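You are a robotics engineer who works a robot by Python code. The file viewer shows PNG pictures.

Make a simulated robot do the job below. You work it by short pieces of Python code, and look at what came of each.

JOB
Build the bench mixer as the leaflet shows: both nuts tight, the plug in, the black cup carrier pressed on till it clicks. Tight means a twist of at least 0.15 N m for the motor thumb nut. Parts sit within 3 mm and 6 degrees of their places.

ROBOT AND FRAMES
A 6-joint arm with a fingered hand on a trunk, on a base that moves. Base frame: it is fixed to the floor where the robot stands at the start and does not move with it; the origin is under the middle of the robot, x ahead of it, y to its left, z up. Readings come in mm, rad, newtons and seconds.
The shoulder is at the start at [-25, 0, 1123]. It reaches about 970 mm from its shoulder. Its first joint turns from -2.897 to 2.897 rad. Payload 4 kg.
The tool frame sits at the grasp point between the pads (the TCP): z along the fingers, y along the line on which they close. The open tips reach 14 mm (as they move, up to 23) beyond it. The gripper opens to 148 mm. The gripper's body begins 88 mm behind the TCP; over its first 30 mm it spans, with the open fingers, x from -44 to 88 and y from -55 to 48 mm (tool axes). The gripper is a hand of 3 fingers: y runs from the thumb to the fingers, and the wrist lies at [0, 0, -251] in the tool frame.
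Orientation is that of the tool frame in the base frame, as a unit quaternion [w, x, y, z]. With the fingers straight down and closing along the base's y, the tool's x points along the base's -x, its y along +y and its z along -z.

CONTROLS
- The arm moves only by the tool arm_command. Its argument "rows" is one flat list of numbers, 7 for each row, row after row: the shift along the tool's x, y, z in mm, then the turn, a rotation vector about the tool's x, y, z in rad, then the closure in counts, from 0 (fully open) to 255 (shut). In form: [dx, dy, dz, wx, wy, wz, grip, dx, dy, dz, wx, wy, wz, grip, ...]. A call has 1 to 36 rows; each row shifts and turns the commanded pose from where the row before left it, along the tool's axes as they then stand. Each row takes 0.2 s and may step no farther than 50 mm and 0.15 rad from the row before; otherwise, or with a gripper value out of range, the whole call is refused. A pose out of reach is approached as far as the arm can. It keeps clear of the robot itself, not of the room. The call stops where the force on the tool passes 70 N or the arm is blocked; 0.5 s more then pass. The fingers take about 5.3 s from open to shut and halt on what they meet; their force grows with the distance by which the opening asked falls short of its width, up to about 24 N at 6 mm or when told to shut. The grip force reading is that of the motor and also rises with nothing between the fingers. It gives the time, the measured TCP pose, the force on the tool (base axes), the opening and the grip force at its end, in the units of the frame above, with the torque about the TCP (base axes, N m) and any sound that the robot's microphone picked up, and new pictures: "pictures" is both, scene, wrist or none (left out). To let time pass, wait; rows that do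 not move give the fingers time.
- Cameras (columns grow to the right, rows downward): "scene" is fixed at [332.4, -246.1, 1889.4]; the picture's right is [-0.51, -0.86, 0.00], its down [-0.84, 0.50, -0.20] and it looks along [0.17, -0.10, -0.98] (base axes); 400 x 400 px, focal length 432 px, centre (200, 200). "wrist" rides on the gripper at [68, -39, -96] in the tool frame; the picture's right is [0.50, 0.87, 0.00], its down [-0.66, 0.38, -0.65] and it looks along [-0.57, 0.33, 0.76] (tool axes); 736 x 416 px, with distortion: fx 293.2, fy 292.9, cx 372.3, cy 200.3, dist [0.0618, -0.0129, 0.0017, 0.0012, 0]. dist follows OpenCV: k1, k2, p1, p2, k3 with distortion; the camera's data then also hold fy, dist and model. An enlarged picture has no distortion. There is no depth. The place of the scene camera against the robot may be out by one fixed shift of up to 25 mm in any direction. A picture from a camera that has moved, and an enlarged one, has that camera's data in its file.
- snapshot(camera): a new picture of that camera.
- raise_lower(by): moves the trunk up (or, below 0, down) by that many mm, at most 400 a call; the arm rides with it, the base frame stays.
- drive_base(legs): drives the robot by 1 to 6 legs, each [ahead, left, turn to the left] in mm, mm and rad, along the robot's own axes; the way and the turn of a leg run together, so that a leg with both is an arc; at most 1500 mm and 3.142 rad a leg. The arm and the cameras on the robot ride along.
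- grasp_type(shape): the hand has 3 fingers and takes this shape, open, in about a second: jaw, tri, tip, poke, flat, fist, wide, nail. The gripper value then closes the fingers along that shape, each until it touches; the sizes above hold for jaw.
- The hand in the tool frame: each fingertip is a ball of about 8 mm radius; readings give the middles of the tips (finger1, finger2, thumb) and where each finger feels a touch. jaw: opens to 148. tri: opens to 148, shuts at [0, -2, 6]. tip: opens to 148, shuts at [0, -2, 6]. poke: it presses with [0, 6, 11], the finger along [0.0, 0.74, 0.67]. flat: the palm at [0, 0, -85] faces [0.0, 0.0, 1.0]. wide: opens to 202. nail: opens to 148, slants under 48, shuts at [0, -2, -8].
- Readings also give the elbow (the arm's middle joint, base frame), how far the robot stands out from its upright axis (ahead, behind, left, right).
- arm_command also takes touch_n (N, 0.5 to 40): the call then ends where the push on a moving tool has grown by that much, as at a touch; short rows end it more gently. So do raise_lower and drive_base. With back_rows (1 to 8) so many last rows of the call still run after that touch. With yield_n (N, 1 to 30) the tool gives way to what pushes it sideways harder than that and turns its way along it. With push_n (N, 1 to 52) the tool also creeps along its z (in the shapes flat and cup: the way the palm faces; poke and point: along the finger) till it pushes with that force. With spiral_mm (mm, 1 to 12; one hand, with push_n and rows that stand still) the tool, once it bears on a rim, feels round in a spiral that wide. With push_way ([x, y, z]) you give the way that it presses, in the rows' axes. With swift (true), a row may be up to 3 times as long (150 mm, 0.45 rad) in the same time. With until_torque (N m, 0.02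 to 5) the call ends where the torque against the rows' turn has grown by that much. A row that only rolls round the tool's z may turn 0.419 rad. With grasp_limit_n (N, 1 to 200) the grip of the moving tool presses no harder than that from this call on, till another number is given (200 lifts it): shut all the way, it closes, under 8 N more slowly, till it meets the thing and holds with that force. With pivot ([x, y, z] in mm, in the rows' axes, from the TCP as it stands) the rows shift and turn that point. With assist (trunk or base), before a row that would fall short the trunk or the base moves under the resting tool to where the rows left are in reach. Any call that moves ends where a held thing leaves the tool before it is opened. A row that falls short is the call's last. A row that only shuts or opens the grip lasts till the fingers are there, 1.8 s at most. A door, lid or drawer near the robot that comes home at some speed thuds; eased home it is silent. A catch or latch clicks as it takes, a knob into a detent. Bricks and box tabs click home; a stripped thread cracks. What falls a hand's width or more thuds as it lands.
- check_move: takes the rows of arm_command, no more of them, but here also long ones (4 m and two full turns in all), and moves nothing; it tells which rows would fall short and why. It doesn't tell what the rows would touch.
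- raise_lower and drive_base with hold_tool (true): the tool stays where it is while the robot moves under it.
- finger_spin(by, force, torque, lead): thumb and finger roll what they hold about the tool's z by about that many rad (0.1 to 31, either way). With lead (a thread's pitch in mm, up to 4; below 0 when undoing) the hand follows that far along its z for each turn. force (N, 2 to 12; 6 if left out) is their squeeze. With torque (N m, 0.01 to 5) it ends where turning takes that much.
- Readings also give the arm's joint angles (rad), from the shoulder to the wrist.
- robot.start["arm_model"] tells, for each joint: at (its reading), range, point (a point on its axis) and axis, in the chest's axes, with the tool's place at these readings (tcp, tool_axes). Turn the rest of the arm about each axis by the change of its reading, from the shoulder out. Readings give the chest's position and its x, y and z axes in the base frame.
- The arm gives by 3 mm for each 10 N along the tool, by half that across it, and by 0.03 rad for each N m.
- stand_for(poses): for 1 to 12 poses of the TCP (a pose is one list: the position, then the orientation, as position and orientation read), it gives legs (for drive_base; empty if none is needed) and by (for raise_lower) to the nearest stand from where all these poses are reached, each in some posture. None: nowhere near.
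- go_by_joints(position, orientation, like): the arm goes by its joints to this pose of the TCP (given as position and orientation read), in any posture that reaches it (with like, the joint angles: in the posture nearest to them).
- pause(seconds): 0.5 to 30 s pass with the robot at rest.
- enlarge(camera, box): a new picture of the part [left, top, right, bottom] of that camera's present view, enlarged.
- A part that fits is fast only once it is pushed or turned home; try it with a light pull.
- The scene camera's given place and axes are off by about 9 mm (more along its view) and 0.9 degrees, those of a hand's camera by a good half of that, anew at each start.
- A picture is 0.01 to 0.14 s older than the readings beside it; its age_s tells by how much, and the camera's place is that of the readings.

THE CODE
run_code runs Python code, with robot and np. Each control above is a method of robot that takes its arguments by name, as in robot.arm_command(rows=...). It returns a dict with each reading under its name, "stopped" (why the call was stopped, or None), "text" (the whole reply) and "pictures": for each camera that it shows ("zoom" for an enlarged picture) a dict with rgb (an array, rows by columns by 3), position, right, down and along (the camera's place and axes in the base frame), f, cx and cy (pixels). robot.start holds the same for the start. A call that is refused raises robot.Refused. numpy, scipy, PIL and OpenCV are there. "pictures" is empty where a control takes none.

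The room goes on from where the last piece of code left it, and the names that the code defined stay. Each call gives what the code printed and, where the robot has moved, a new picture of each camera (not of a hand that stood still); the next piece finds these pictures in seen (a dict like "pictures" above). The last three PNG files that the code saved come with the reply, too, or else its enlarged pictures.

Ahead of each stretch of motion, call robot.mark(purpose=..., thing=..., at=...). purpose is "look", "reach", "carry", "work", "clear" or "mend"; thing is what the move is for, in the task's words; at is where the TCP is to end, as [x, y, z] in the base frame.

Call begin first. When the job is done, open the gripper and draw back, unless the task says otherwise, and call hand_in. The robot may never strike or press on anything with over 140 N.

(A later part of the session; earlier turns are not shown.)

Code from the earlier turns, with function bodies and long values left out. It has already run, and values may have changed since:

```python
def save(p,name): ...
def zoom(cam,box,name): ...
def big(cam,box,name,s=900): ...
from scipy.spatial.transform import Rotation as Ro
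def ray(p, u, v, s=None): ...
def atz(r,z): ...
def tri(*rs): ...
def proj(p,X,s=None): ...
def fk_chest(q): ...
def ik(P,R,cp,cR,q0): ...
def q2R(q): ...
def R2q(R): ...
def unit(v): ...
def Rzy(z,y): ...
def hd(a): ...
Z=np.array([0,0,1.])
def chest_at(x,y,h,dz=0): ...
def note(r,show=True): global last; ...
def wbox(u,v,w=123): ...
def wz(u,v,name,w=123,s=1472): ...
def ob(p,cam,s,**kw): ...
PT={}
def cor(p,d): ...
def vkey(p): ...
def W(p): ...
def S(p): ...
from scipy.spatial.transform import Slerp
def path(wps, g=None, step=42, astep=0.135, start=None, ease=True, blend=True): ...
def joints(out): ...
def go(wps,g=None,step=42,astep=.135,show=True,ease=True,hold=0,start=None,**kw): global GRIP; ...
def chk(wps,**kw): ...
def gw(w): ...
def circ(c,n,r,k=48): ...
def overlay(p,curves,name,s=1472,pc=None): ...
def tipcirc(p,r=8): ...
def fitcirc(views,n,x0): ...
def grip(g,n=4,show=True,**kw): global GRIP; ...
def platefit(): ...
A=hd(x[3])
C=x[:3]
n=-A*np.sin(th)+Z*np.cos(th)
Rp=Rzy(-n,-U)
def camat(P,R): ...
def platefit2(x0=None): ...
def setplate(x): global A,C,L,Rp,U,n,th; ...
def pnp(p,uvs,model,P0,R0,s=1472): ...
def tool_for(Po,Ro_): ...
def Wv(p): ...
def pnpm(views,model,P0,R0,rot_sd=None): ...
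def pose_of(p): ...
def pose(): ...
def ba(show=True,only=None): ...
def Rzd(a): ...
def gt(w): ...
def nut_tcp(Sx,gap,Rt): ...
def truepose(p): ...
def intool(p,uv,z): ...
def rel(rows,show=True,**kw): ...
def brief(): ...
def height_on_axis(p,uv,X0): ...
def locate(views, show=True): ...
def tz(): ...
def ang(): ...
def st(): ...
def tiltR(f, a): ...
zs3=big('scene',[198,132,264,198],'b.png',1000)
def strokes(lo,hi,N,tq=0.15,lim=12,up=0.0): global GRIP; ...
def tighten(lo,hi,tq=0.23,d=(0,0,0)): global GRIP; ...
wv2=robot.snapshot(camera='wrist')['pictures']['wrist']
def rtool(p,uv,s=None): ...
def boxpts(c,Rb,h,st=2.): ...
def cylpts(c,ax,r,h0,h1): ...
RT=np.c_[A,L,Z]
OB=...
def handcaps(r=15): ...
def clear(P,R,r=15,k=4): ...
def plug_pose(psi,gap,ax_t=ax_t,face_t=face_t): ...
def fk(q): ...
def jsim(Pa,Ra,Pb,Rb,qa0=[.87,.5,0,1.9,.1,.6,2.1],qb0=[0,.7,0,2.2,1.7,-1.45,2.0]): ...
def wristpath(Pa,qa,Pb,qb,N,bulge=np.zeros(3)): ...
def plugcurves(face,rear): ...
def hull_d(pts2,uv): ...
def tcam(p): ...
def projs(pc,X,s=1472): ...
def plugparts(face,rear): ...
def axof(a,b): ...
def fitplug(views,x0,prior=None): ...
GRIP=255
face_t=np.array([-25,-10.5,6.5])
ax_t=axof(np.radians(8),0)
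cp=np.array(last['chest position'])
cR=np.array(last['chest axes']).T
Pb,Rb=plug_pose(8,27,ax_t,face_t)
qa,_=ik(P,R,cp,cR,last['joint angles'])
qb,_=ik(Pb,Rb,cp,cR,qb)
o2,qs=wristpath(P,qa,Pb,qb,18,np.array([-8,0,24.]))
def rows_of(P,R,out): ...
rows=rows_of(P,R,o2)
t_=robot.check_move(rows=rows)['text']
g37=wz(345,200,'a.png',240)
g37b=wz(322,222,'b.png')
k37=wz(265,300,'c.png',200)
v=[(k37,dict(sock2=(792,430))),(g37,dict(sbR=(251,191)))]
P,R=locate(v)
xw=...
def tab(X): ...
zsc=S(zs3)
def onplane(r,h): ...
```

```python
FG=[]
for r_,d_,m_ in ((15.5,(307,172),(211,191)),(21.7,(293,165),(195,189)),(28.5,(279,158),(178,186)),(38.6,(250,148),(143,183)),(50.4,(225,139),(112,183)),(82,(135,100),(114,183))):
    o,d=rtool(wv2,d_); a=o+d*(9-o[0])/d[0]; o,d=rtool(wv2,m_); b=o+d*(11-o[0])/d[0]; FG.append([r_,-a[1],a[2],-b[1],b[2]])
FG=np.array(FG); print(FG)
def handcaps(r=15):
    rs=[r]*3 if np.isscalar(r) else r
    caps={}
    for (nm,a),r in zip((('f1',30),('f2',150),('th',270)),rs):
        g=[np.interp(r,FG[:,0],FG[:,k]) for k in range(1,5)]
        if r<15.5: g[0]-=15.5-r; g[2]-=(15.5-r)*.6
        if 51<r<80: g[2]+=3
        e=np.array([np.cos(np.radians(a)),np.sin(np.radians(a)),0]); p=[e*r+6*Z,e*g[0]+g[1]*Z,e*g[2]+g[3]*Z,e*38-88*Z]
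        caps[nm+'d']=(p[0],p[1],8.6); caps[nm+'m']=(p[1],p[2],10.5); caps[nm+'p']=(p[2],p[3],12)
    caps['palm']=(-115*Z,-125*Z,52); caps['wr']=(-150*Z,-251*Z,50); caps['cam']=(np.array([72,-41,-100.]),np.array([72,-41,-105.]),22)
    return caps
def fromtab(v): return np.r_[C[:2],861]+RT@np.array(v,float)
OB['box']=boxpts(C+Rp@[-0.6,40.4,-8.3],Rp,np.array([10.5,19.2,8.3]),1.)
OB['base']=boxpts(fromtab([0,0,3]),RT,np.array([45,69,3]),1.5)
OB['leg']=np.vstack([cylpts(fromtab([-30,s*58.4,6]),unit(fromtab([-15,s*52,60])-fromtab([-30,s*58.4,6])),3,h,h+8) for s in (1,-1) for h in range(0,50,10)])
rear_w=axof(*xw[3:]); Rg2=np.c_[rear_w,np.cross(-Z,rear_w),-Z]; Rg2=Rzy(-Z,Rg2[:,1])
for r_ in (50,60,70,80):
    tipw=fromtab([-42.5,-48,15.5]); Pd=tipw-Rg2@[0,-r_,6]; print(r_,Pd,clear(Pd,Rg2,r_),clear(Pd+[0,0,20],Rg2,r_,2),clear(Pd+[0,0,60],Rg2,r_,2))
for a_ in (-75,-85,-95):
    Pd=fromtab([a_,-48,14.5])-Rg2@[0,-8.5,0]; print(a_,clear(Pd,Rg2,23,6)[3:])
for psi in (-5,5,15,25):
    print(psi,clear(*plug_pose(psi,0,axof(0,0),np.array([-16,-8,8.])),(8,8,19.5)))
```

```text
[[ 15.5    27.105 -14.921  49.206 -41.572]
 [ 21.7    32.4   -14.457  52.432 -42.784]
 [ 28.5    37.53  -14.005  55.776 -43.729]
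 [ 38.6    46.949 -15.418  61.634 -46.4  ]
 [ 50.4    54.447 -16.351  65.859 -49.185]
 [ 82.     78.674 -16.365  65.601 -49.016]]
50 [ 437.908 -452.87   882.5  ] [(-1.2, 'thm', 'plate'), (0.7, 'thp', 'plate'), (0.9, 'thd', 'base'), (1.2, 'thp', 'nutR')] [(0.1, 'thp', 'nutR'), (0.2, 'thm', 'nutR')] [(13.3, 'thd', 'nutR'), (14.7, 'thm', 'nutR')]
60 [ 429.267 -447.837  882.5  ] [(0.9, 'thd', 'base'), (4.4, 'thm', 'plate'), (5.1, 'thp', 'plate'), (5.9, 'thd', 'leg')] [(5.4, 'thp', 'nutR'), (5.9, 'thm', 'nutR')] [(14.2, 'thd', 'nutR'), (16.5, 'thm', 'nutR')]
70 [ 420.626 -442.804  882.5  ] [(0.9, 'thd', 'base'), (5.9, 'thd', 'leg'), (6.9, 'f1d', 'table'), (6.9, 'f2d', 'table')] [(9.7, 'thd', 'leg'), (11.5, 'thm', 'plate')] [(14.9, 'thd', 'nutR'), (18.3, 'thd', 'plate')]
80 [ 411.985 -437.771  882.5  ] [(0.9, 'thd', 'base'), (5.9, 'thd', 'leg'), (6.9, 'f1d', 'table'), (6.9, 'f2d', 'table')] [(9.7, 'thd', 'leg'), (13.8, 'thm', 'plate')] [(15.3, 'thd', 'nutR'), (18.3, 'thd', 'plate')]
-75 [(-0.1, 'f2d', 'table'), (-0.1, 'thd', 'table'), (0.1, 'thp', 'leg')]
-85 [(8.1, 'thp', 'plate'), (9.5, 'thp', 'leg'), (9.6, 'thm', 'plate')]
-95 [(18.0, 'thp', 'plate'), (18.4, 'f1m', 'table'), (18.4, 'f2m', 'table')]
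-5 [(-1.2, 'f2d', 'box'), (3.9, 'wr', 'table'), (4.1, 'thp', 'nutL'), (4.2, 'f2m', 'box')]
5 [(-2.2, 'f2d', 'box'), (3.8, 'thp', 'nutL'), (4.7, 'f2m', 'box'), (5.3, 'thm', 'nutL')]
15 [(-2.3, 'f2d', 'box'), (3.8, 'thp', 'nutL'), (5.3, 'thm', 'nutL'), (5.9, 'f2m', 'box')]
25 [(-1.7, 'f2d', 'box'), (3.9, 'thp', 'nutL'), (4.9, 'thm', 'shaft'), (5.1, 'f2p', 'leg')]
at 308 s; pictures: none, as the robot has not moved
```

```python
P,R=pose(); cp=np.array(last['chest position']); cR=np.array(last['chest axes']).T
rD=66; tipw=fromtab([-42.5,-47,15.5]); Pd=tipw-Rg2@[0,-rD,6]
qa,_=ik(P,R,cp,cR,last['joint angles']); Pb=Pd+[0,0,55]-10*A; qb2,_=ik(Pb,Rg2,cp,cR,[.7,.3,0,2.1,.1,.5,2.2]); print(qa,qb2)
o3,qs=wristpath(P,qa,Pb,qb2,14)
for i,(p,r) in enumerate(o3): print(p.round(),qs[i][5].round(2),clear(p,r,min(66,10+(i+1)*2.8),1),clear(p,r,66,1))
GRIP=int(round((81-rD)/(81-8)*255)); print(GRIP)
rows=rows_of(P,R,o3)
t_=robot.check_move(rows=rows)['text']; print(t_)
robot.mark(purpose='mend',thing='plug',at=[float(v) for v in Pd])
if t_.startswith('every'): note(robot.arm_command(rows=rows+[0,0,0,0,0,0,GRIP]))
```

```text
[ 0.572  0.226  0.     2.464  0.939 -0.397  2.048] [0.743 0.314 0.    2.124 0.159 0.61  2.456]
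[ 415. -480.  956.] -0.33 [(61.7, 'f2m', 'box')] [(38.4, 'f2d', 'box')]
[ 415. -477.  955.] -0.25 [(60.7, 'f2m', 'box')] [(39.1, 'f2d', 'box')]
[ 415. -474.  953.] -0.18 [(59.5, 'f2m', 'box')] [(40.6, 'f2d', 'box')]
[ 415. -471.  952.] -0.11 [(57.5, 'f2d', 'box')] [(42.8, 'f2d', 'box')]
[ 415. -468.  950.] -0.04 [(55.0, 'f2d', 'box')] [(43.1, 'thd', 'nutR')]
[ 415. -465.  949.] 0.03 [(53.2, 'f2d', 'box')] [(40.1, 'thd', 'nutR')]
[ 415. -462.  948.] 0.11 [(52.4, 'f2d', 'box')] [(37.0, 'thd', 'nutR')]
[ 415. -459.  946.] 0.18 [(52.7, 'f2d', 'box')] [(33.9, 'thd', 'nutR')]
[ 415. -456.  945.] 0.25 [(52.6, 'thd', 'nutR')] [(30.8, 'thd', 'nutR')]
[ 415. -453.  943.] 0.32 [(49.7, 'thd', 'nutR')] [(28.1, 'thd', 'nutR')]
[ 415. -449.  942.] 0.39 [(46.4, 'thm', 'nutR')] [(25.9, 'thd', 'nutR')]
[ 415. -446.  940.] 0.47 [(42.7, 'thd', 'box')] [(24.7, 'thd', 'nutR')]
[ 415. -443.  939.] 0.54 [(37.3, 'thd', 'box')] [(24.5, 'thd', 'nutR')]
[ 415. -440.  938.] 0.61 [(31.5, 'thd', 'box')] [(24.3, 'thm', 'nutR')]
52
every row is in reach
fingertips at the last pose, as now bent (base frame): [[411.0, -443.0, 931.0], [415.0, -428.0, 931.0], [426.0, -447.0, 931.0]]
time_s: 311.4
position: [412.9, -440.1, 935.9]
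orientation: [-0.002, -0.498, 0.867, -0.003]
wrist_force: [-0.8, -0.6, 0.0]
torque: [0.01, -0.02, 0.02]
gripper_width: 114.9
grasp_force: 0.0
shape: tip
fingertips: [[56.8, 32.7, 5.4], [-57.4, 33.2, 5.6], [-0.1, -66.7, 5.8]]
joint angles: [0.742, 0.312, 0.0, 2.129, 0.157, 0.6, 2.459]
elbow: [329.0, -228.3, 1449.2]
joints allow a turn about the tool's z of: [0.524, -5.411]
trunk travel left (down, up): [-273.0, 44.0]
robot x, y, heading: [238.1, -87.1, -0.346]
stands out: [369.0, 279.0, 361.0, 375.0]
chest position: [188.5, -68.6, 1127.9]
chest axes: [[0.9328, -0.3343, -0.1347], [0.3374, 0.9414, 0.0001], [0.1268, -0.0456, 0.9909]]
at 311 s; pictures: scene, wrist
```

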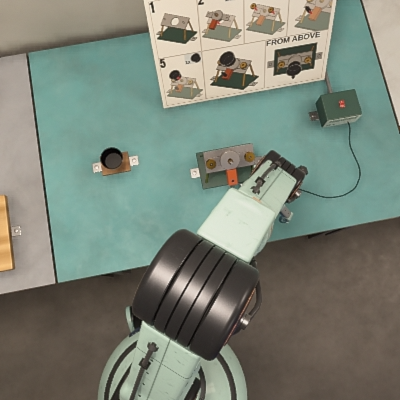

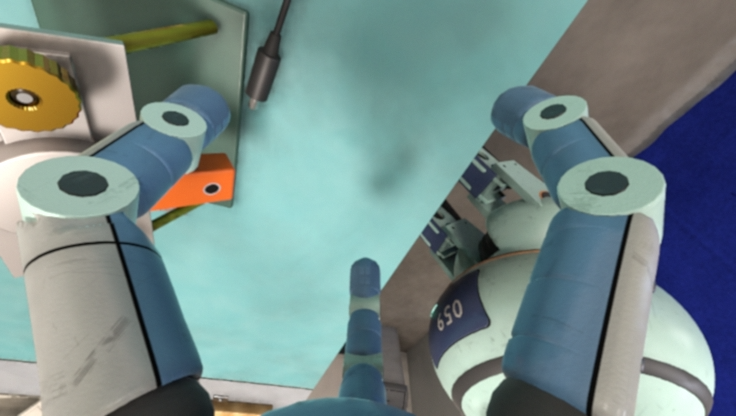

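```python
g38=wz(190,107,'a.png',380)
overlay(g38,plugcurves(xw[:3],rear_w),'a.png')
print({k:proj(W(g38),PT[k],1472).round() for k in ('sock2','stR','pFR')})
```

```text
{'sock2': array([793., 727.]), 'stR': array([113., 383.]), 'pFR': array([474., 179.])}
at 311 s; pictures: a.png
```

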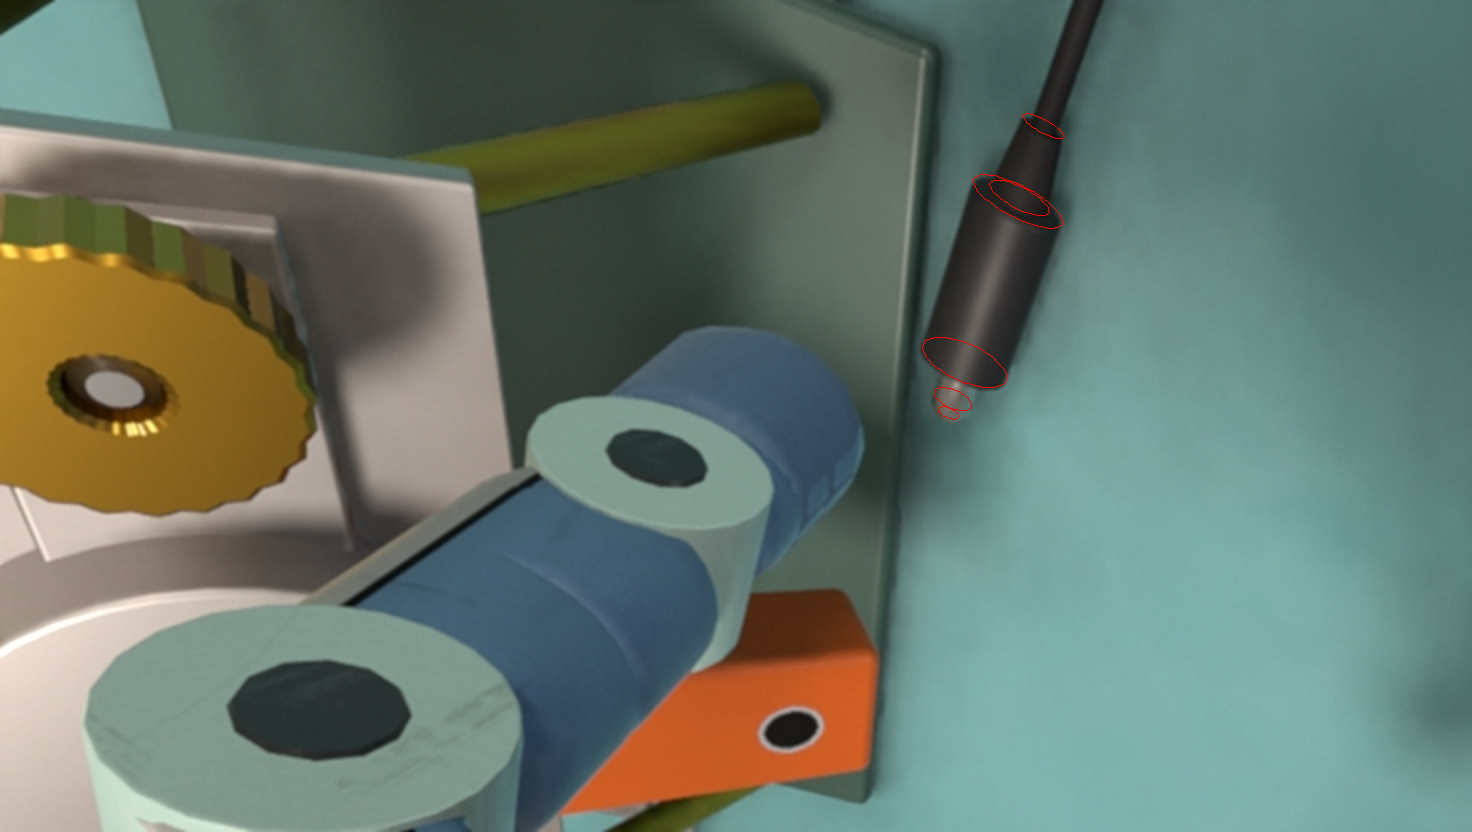

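```python
v=[(g38,dict(sock2=(791,730),stR=(114,390),pFR=(474,182)))]
P,R=locate(v); ob(g38,'w',1472,**v[0][1])
rD=66.5
def thumb_at(a,l,z): return fromtab([a,l,z])-Rg2@[0,-rD,6]
_,r1=path([(thumb_at(-44,-47,30),Rg2),(thumb_at(-43.5,-47,20),Rg2)],step=14,start=(P,R),ease=False)
note(robot.arm_command(rows=r1+[0,0,1.3,0,0,0,GRIP]*5,touch_n=3))
g39=wz(230,125,'a.png',300)
overlay(g39,plugcurves(xw[:3],rear_w),'a.png')
P,R=pose(); print(tab(P+R@last['fingertips'][2]),tab(np.array(last['position'])+R@last['fingertips'][2]))
```

```text
loc res [ 0.7  0.3 -0.2 -1.  -0.3  1.6  0.4 -0.5 -0.5 -0.2  0.1  0.1]
time_s: 314.7
position: [422.4, -443.1, 881.4]
orientation: [0.001, -0.5, 0.866, 0.0]
wrist_force: [-0.5, -1.4, 0.0]
torque: [-0.02, -0.02, -0.03]
gripper_width: 114.9
grasp_force: 0.0
shape: tip
fingertips: [[56.8, 32.7, 5.4], [-57.4, 33.2, 5.6], [-0.1, -66.7, 5.8]]
joint angles: [0.717, 0.449, 0.0, 2.119, 0.194, 0.482, 2.436]
elbow: [352.0, -261.4, 1421.2]
joints allow a turn about the tool's z of: [0.524, -5.411]
trunk travel left (down, up): [-273.0, 44.0]
robot x, y, heading: [238.1, -87.1, -0.346]
stands out: [377.0, 279.0, 361.0, 375.0]
chest position: [188.2, -68.4, 1127.9]
chest axes: [[0.9328, -0.3343, -0.1344], [0.3374, 0.9414, 0.0001], [0.1265, -0.0454, 0.9909]]
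[-43.757 -47.936  15.61 ] [-43.965 -46.933  14.576]
at 315 s; pictures: scene, wrist, a.png
```

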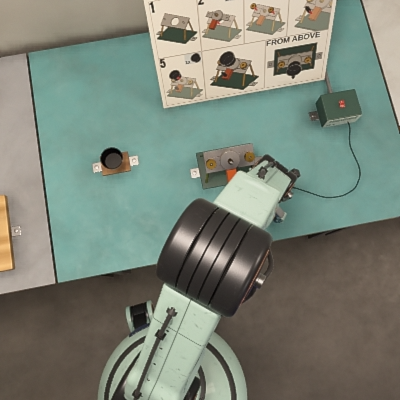

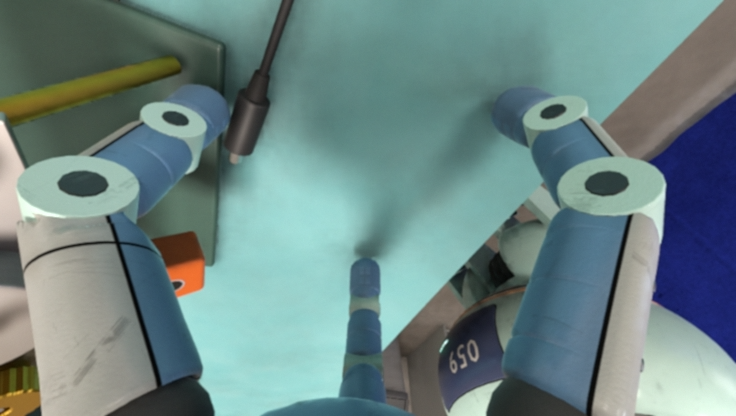

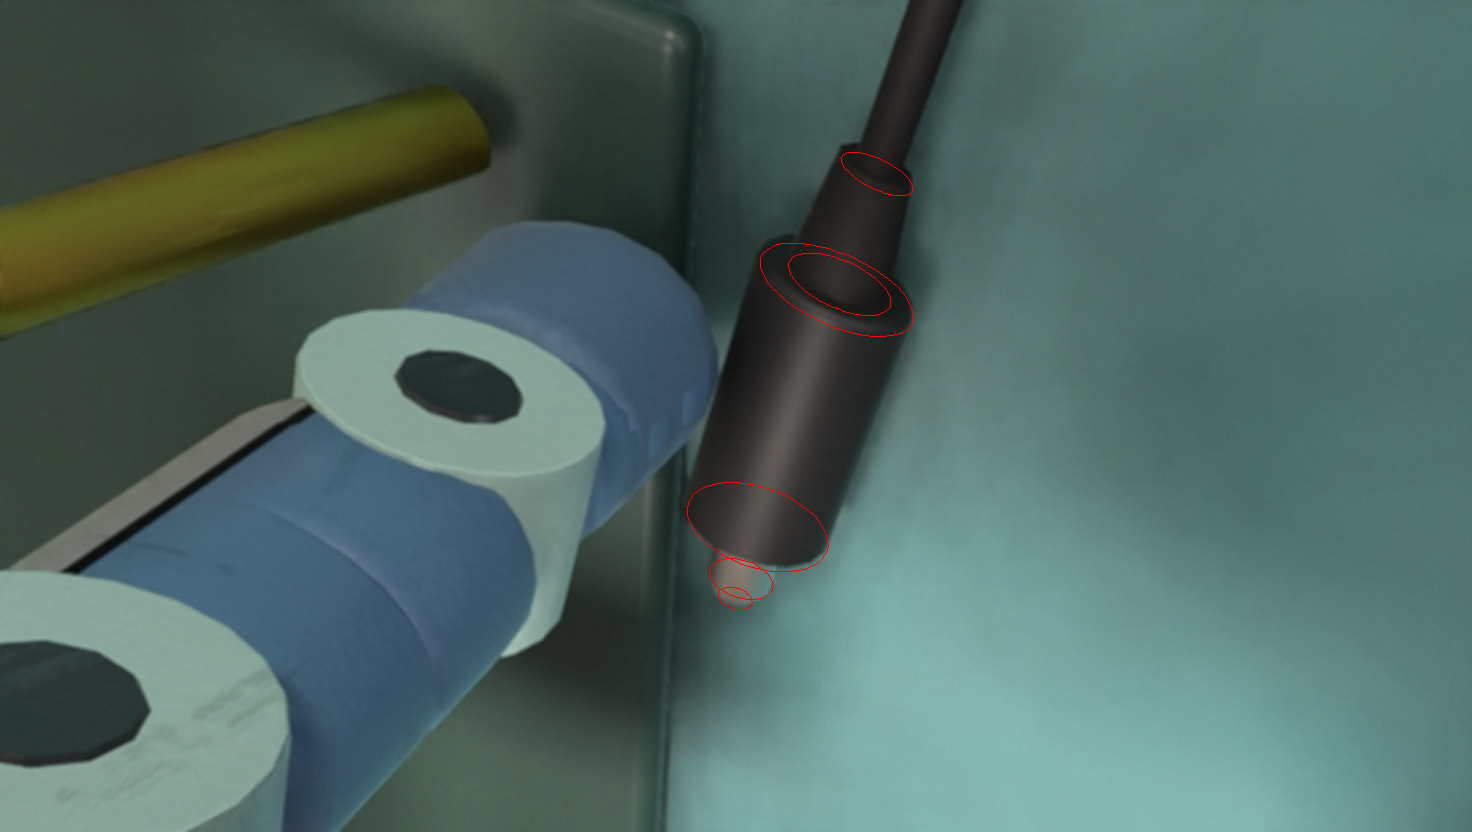

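```python
robot.mark(purpose='mend',thing='plug',at=[float(v) for v in thumb_at(-78,-42,10)])
rel([(0,3,0.8),(0,3,1.6),(0,3,2.0),(0,3,0.6),(0,4,0),(0,4,0)],touch_n=10)
g40=wz(230,125,'a.png',300)
```

```text
time_s: 316.4
position: [404.0, -432.3, 874.4]
orientation: [0.001, -0.5, 0.866, 0.0]
wrist_force: [0.2, -0.3, 0.1]
torque: [0.0, -0.02, 0.03]
gripper_width: 117.1
grasp_force: 0.1
shape: tip
fingertips: [[56.8, 32.7, 5.4], [-57.4, 33.2, 5.6], [0.1, -65.6, 6.2]]
joint angles: [0.738, 0.438, 0.0, 2.182, 0.22, 0.431, 2.386]
elbow: [345.6, -262.4, 1424.0]
joints allow a turn about the tool's z of: [0.524, -5.411]
trunk travel left (down, up): [-273.0, 44.0]
robot x, y, heading: [238.1, -87.1, -0.346]
stands out: [356.0, 279.0, 361.0, 369.0]
chest position: [188.2, -68.3, 1127.8]
chest axes: [[0.9328, -0.3343, -0.1344], [0.3374, 0.9414, 0.0], [0.1265, -0.0453, 0.9909]]
at 316 s; pictures: scene, wrist, a.png
```

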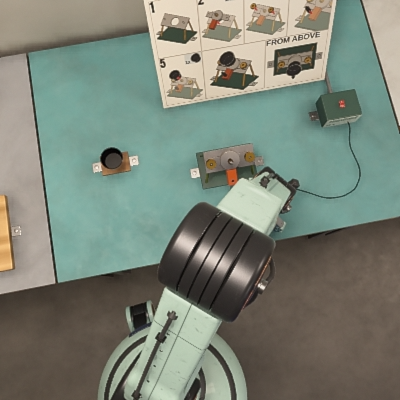

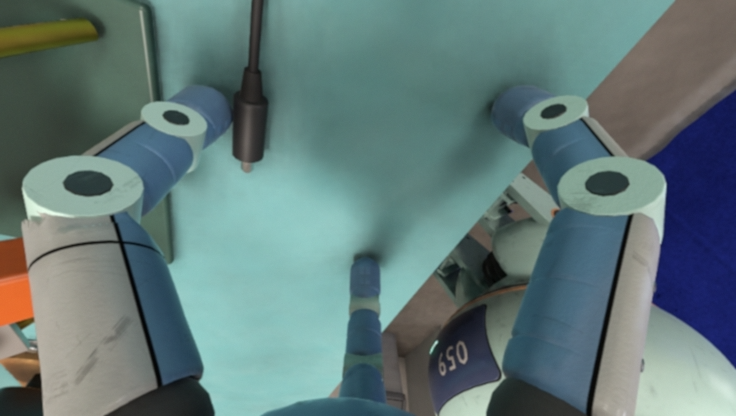

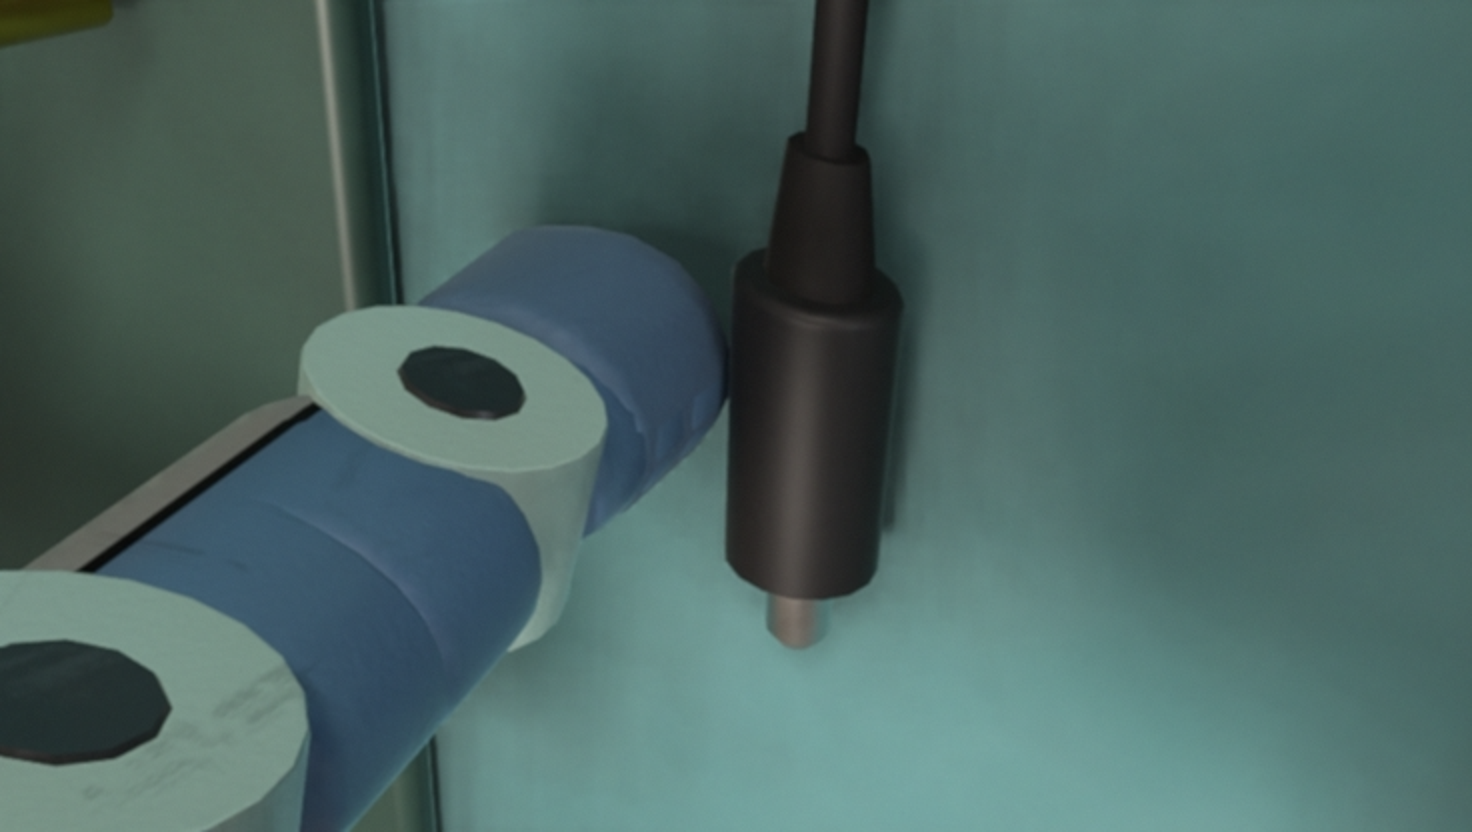

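```python
rel([(1.2,4,-0.2),(1.2,4,0),(1.2,4,0)],touch_n=10,show=False); st()
g41=wz(230,125,'a.png',300)
```

```text
t 317.4 ang 9.0 tz 0.020 F [-0.8 -0.4 -0.8] w 117.1 gf 0.1 stop None []
at 317 s; pictures: scene, wrist, a.png
```

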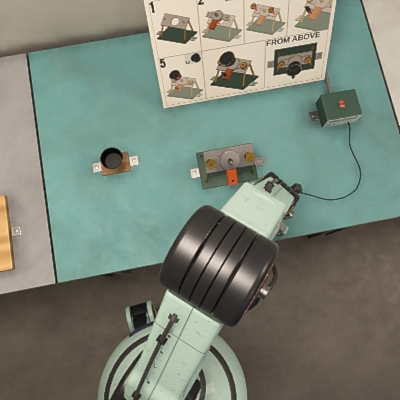

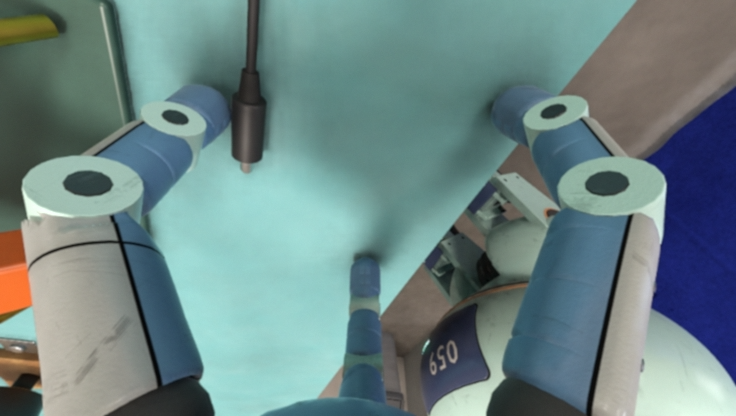

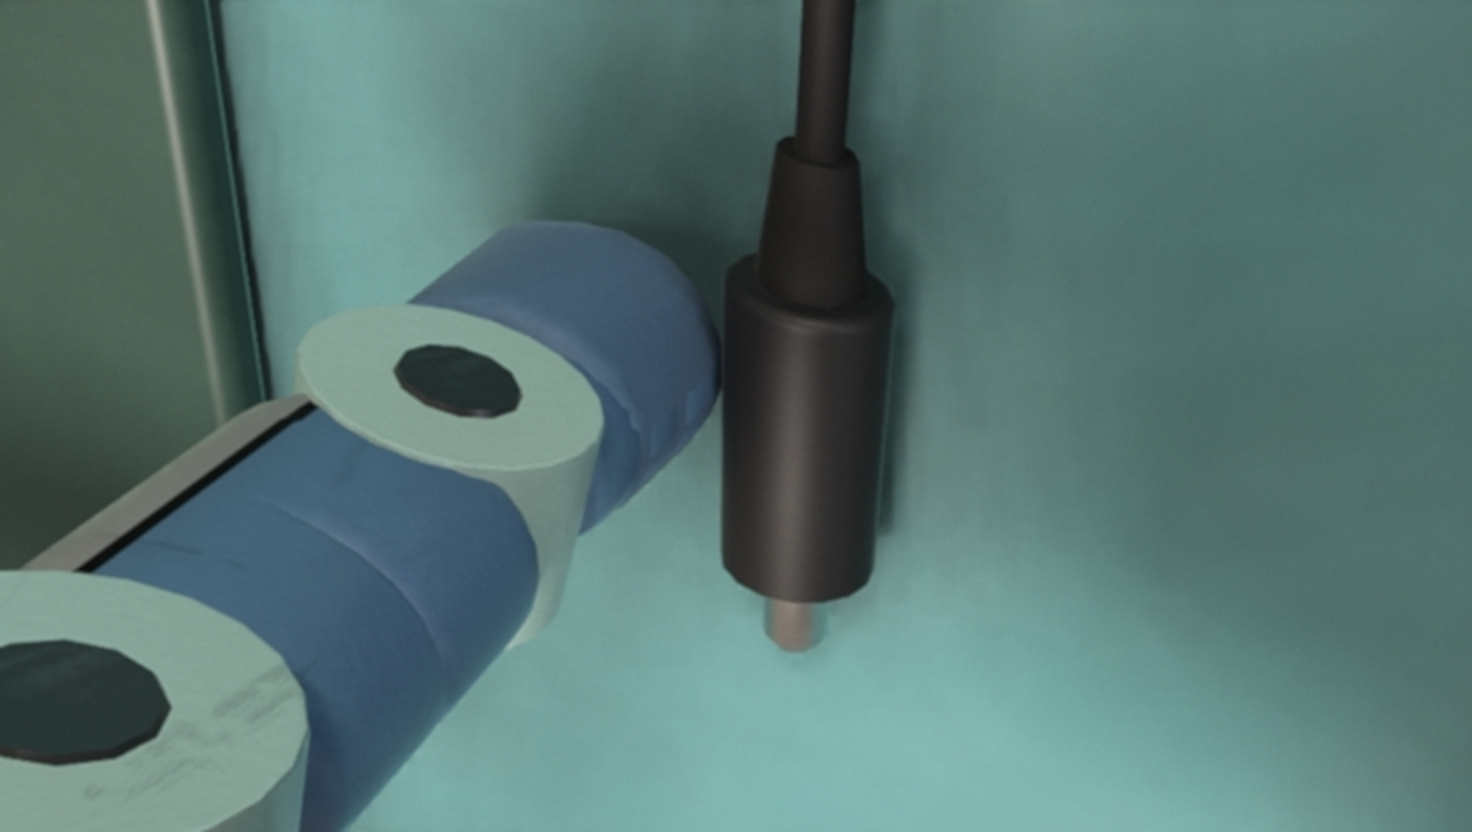

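```python
pts=dict(body=[(722,555),(722,420),(725,277),(752,255),(893,305),(884,440),(873,575),(800,601)],rel=[(777,143),(859,163)],pin=[(766,620),(793,651),(825,620)])
xw=fitplug([(W(g41),1472,pts)],[450,-450,867,np.radians(-105),0],lambda x:[(x[2]-866.7)/.4,x[4]/.003])
xt=fitplug([(tcam(g41),1472,pts)],[-14,-47,8,-.25,0],lambda x:[(x[2]-8.5)/.4,x[4]/.003])
print(xw,np.degrees(xw[3]),tab(xw[:3])); print(xt,np.degrees(xt[3]),last['position'],pose()[0],last['fingertips'])
rear_w=axof(xw[3],0); Rg3=Rzy(-Z,np.cross(-Z,rear_w))
Pg3=np.r_[xw[:2],867]-Rg3@[-15.5,-8.5,8]; print(Pg3,clear(Pg3,Rg3,24,7))
a_=axof(*xt[3:]); d_=np.array(last['fingertips'][2])-xt[:3]; print('thumb along',d_@a_,'dist',np.linalg.norm(d_-a_*(d_@a_)))
```

```text
res [-1.5 -2.  -0.2  0.1  0.6 -1.5 -3.4 -0.   0.  -0.4  3.1  1.5  4.   0.9  0.5] sd [0.099 0.116 0.206 0.002 0.003]
res [-1.4 -1.9 -0.1  0.3  0.8 -1.5 -3.2  0.1  0.4 -0.2  3.1  1.8  4.1  0.5 -0.6] sd [0.147 0.045 0.205 0.002 0.003]
[ 443.354 -443.782  867.049   -1.873    0.001] -107.3283262805091 [-89.951 -29.359   6.049]
[-13.09  -49.514   8.682  -0.223  -0.002] -12.801074033722468 [393.9, -430.0, 875.4] [ 393.899 -430.348  875.968] [[56.8, 32.7, 5.4], [-57.4, 33.2, 5.6], [0.3, -67.1, 6.2]]
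[ 430.623 -456.047  875.   ] [(-0.6, 'f1d', 'table'), (-0.6, 'f2d', 'table'), (-0.6, 'thd', 'table'), (11.1, 'thp', 'plate'), (12.6, 'thm', 'plate'), (14.4, 'thp', 'leg'), (15.9, 'thm', 'leg')]
thumb along 16.95796379282983 dist 14.391869885168296
at 317 s; pictures: none, as the robot has not moved
```

```python
P,R=pose()
Rg3t=Rg3@Ro.from_rotvec([-0.04,0,0]).as_matrix()
th0=P+R@[0,-66.5,6]
th1=np.r_[xw[:2],0]+15.8*rear_w-Rg3[:,1]*17+Z*872.5
N=18; outs=[]; gs=[]
sl=Slerp([0,1],Ro.from_matrix([R,Rg3t]))
for i in range(1,N+1):
    t=i/N; r_=66.5+(26-66.5)*t; Rr=sl(t).as_matrix(); s=min(1,i/2)
    thp=th0+(th1-th0)*s-Rr[:,1]*2*np.sin(np.pi*t)+Z*1.5*np.sin(np.pi*t)
    outs.append((thp-Rr@[0,-r_,6],Rr)); gs.append(int(round(52+(194-52)*t)))
print(min(clear(p,r,66.5+(26-66.5)*(i-1)/N,7)[3] for i,(p,r) in enumerate(outs)))
rows=np.array(rows_of(P,R,outs)).reshape(-1,7); rows[:,6]=gs; GRIP=gs[-1]
robot.mark(purpose='mend',thing='plug',at=[float(v) for v in Pg3])
note(robot.arm_command(rows=[float(v) for v in rows.ravel()]))
g42=wz(365,175,'a.png',240)
overlay(g42,plugcurves(xw[:3],rear_w),'b.png')
```

```text
(6.2, 'thp', 'plate')
time_s: 321.5
position: [431.1, -454.9, 880.8]
orientation: [-0.008, -0.594, 0.804, 0.015]
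wrist_force: [1.1, -0.1, -0.3]
torque: [0.02, 0.01, 0.02]
gripper_width: 38.3
grasp_force: 1.6
shape: tip
fingertips: [[21.8, 12.1, 4.1], [-21.6, 13.5, 4.8], [0.0, -25.8, 4.9]]
joint angles: [0.702, 0.482, 0.0, 2.044, 0.131, 0.543, 2.285]
elbow: [358.7, -271.2, 1415.7]
joints allow a turn about the tool's z of: [0.698, -5.236]
trunk travel left (down, up): [-273.0, 44.0]
robot x, y, heading: [238.1, -87.1, -0.346]
stands out: [375.0, 279.0, 361.0, 375.0]
chest position: [188.2, -68.3, 1127.9]
chest axes: [[0.9328, -0.3343, -0.1344], [0.3374, 0.9414, 0.0], [0.1265, -0.0453, 0.9909]]
at 321 s; pictures: scene, wrist, a.png, b.png
```

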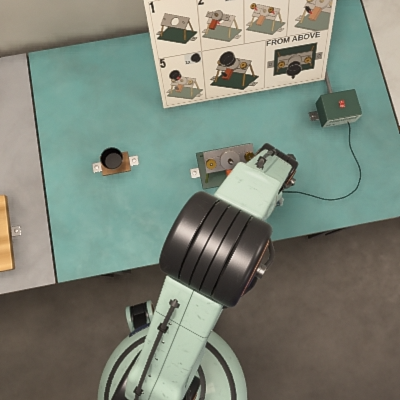

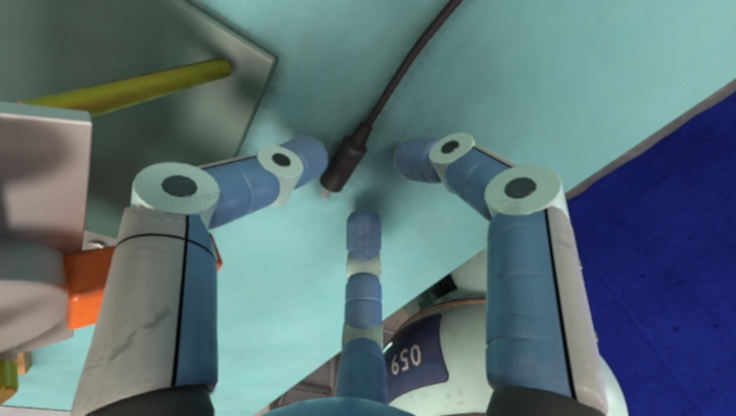

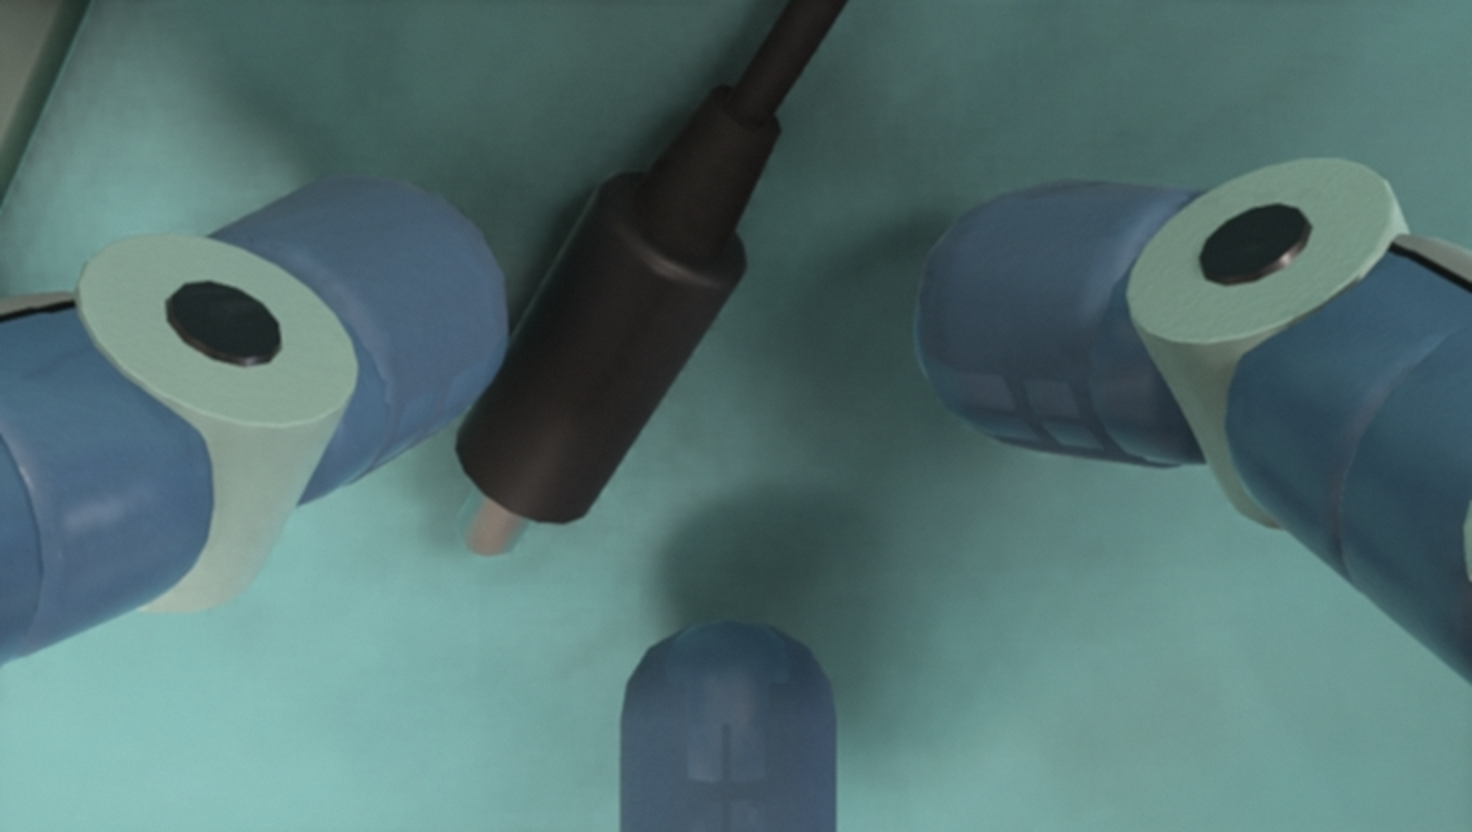

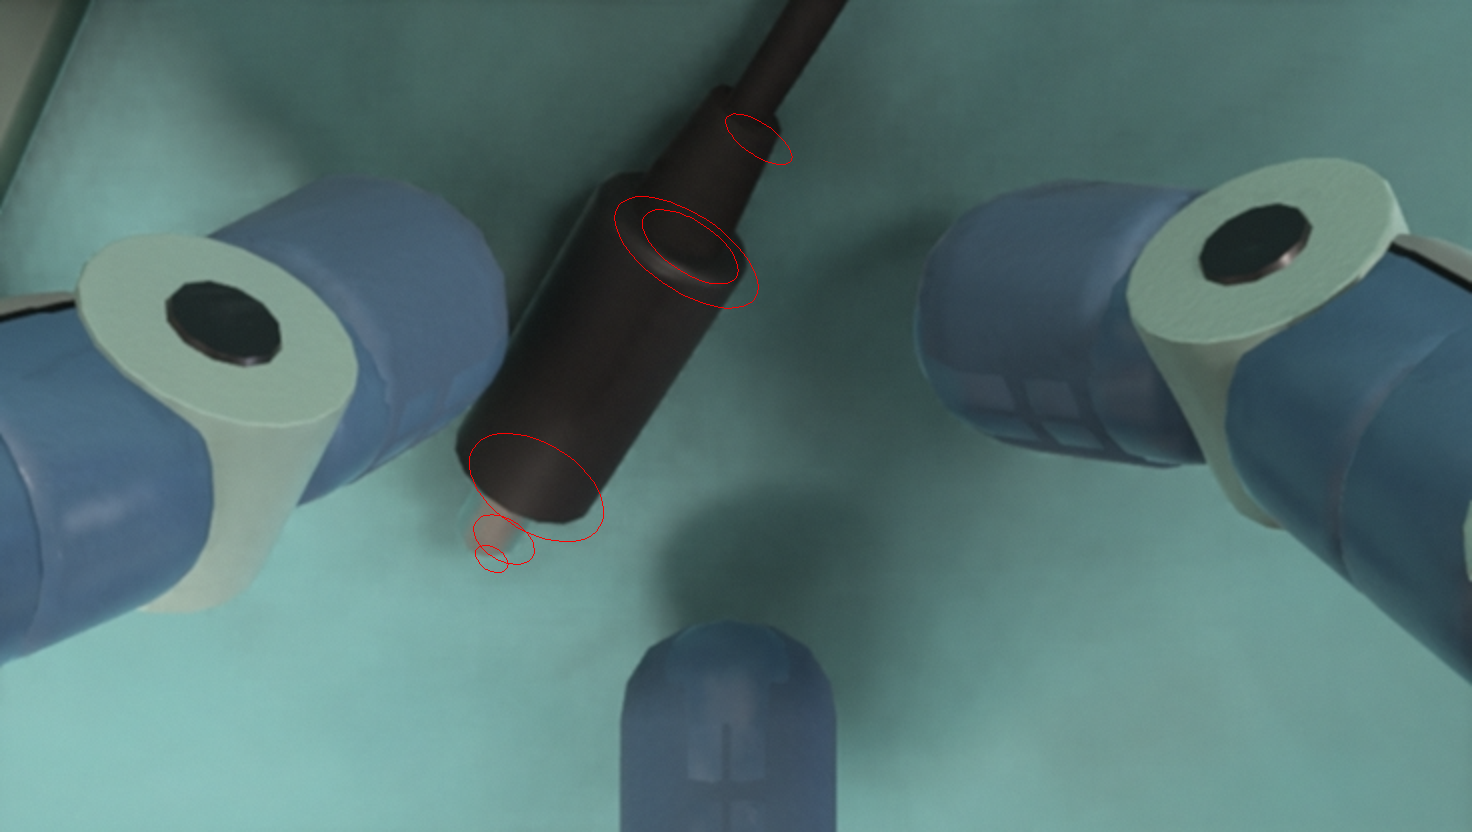

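```python
pts=dict(body=[(457,447),(535,290),(600,185),(635,173),(746,262),(670,385),(585,515),(550,523),(485,497)],rel=[(723,86),(780,130)],pin=[(461,530),(490,555)])
xt=fitplug([(tcam(g42),1472,pts)],[-15,-10,14,0,0],lambda x:[(x[2]-13.6)/.8,x[4]/.003]); print(xt,np.degrees(xt[3]))
dx=xt[0]+16; dy=xt[1]+16*np.tan(xt[3])+10.3; print(dx,dy)
rel([(dx/2,dy/2,1.5),(dx/2,dy/2,1.5)]+[(0,0,1.)]*5,touch_n=3)
g43=wz(365,175,'a.png',240)
```

```text
res [ 0.4 -3.9  0.1  0.7 -1.2 -0.3 -1.8 -0.5 -1.5  0.9 -0.4  2.   2.8  0.3 -1.3] sd [0.138 0.061 0.204 0.002 0.003]
[-13.279 -10.798  13.832  -0.003  -0.004] -0.15824498638626208
2.721047289627995 -0.5419012726726784
time_s: 323.3
position: [431.3, -456.9, 875.2]
orientation: [-0.008, -0.594, 0.804, 0.015]
wrist_force: [0.0, -0.1, -0.2]
torque: [0.0, 0.03, 0.01]
gripper_width: 35.5
grasp_force: 0.1
shape: tip
fingertips: [[21.7, 13.4, 5.5], [-22.0, 11.8, 5.9], [-0.2, -25.7, 6.4]]
touch: [-, -, [3.5, -28.1, 14.8]]
joint angles: [0.705, 0.497, 0.0, 2.04, 0.134, 0.534, 2.278]
elbow: [358.6, -277.2, 1410.7]
joints allow a turn about the tool's z of: [0.698, -5.236]
trunk travel left (down, up): [-273.0, 44.0]
robot x, y, heading: [238.1, -87.1, -0.346]
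stands out: [375.0, 279.0, 361.0, 377.0]
chest position: [188.2, -68.3, 1127.8]
chest axes: [[0.9328, -0.3343, -0.1343], [0.3374, 0.9414, 0.0], [0.1265, -0.0453, 0.9909]]
stopped in row 7: the force on the tool changed by as much as was asked; the commanded pose now lies on the row's line, as far along as the tool got
at 323 s; pictures: scene, wrist, a.png
```

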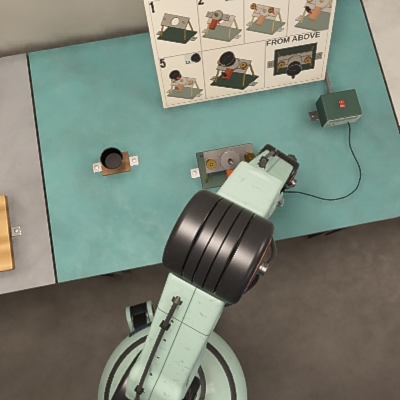

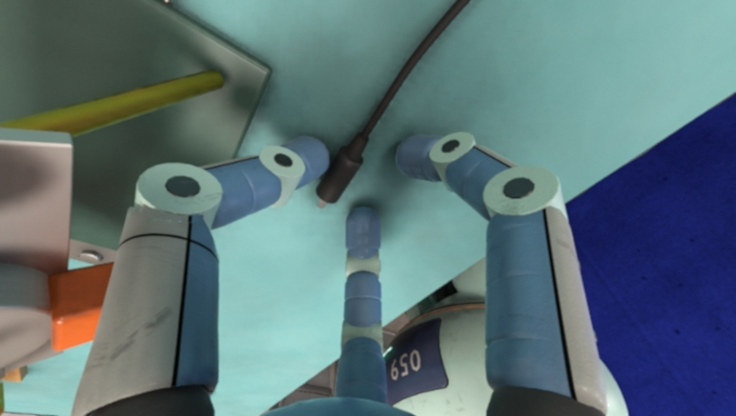

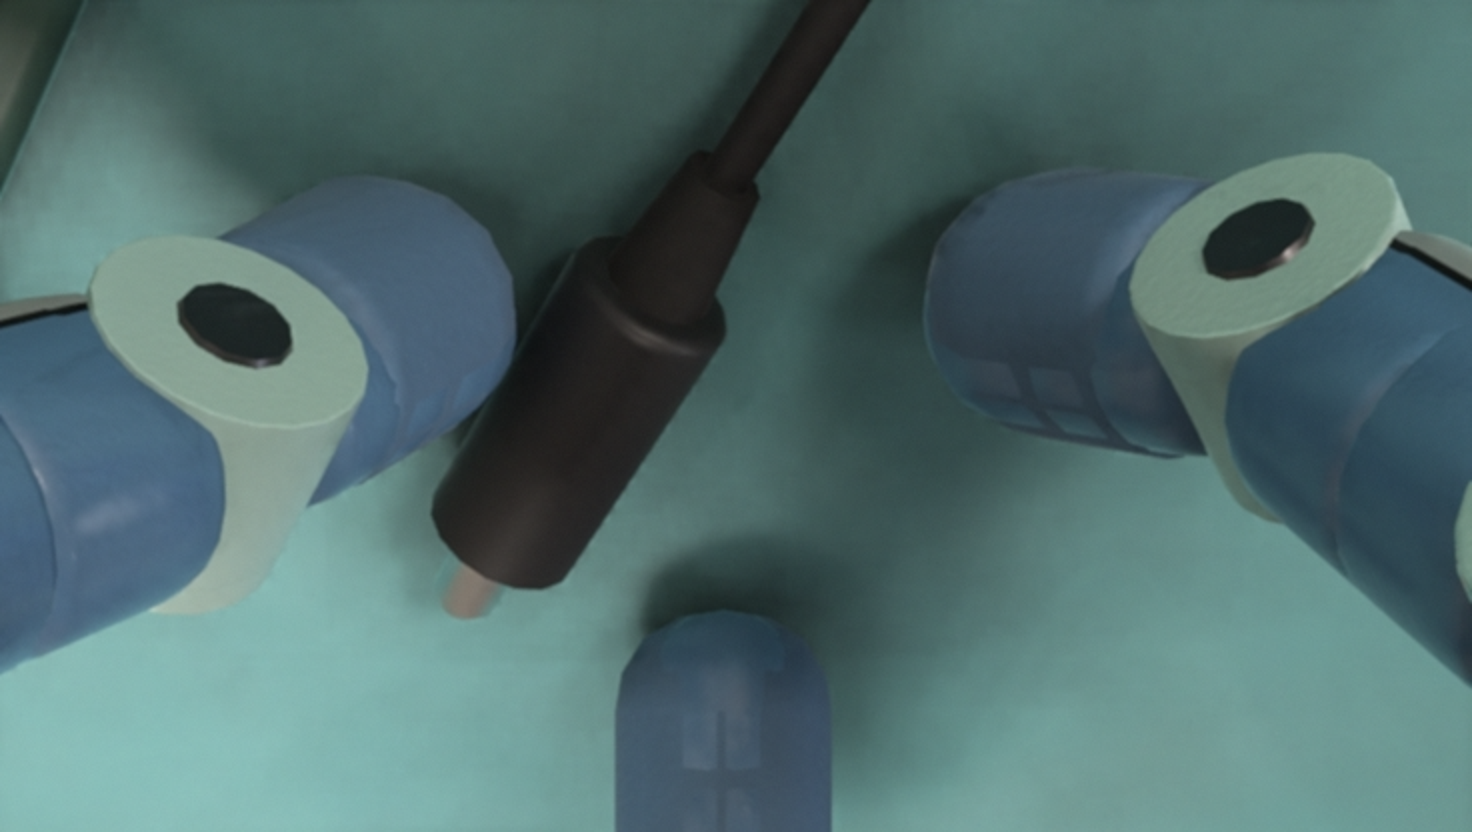

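```python
pts=dict(body=[(432,510),(577,250),(612,237),(726,328),(650,452),(563,581),(527,589),(460,563)],rel=[(700,151),(759,197)],pin=[(436,595),(466,619)])
xt=fitplug([(tcam(g43),1472,pts)],[-15,-10,9,0,0],lambda x:[(x[2]-9)/.6,x[4]/.003]); print(xt,np.degrees(xt[3]))
if -17.5<xt[0]<-14:
    rel([(0,0,0.8),(0,0,0),(0,0,0,0,0,0,255),(0,0,0,0,0,0,255),(0,0,0,0,0,0,255)],grasp_limit_n=10); GRIP=255
g44=wz(365,175,'a.png',200)
```

```text
res [-0.3 -0.5  0.1 -0.8 -1.3 -2.  -0.  -1.6 -0.1  0.8  0.1  3.  -0.9 -0.8] sd [0.145 0.063 0.195 0.002 0.003]
[-15.913 -10.898   8.448  -0.001  -0.002] -0.05369174506343378
time_s: 325.8
position: [430.4, -458.1, 875.8]
orientation: [-0.007, -0.594, 0.804, 0.014]
wrist_force: [0.5, -0.2, 3.1]
mean force: [0.68, -0.26, 3.02]
torque: [-0.02, -0.07, -0.01]
gripper_width: 14.0
grasp_force: 10.1
shape: tip
fingertips: [[9.4, 6.1, 3.6], [-8.1, 6.2, 2.8], [-0.8, -14.4, 6.3]]
touch: [[6.3, 1.6, 7.9], [-7.5, -0.6, 6.9], [0.3, -11.2, 10.3]]
joint angles: [0.707, 0.499, 0.0, 2.039, 0.136, 0.532, 2.274]
elbow: [360.2, -276.2, 1409.5]
joints allow a turn about the tool's z of: [0.698, -5.236]
trunk travel left (down, up): [-273.0, 44.0]
robot x, y, heading: [238.1, -87.1, -0.346]
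stands out: [373.0, 279.0, 361.0, 378.0]
chest position: [188.2, -68.2, 1127.9]
chest axes: [[0.9328, -0.3343, -0.1343], [0.3374, 0.9414, -0.0001], [0.1264, -0.0452, 0.9909]]
at 326 s; pictures: scene, wrist, a.png
```

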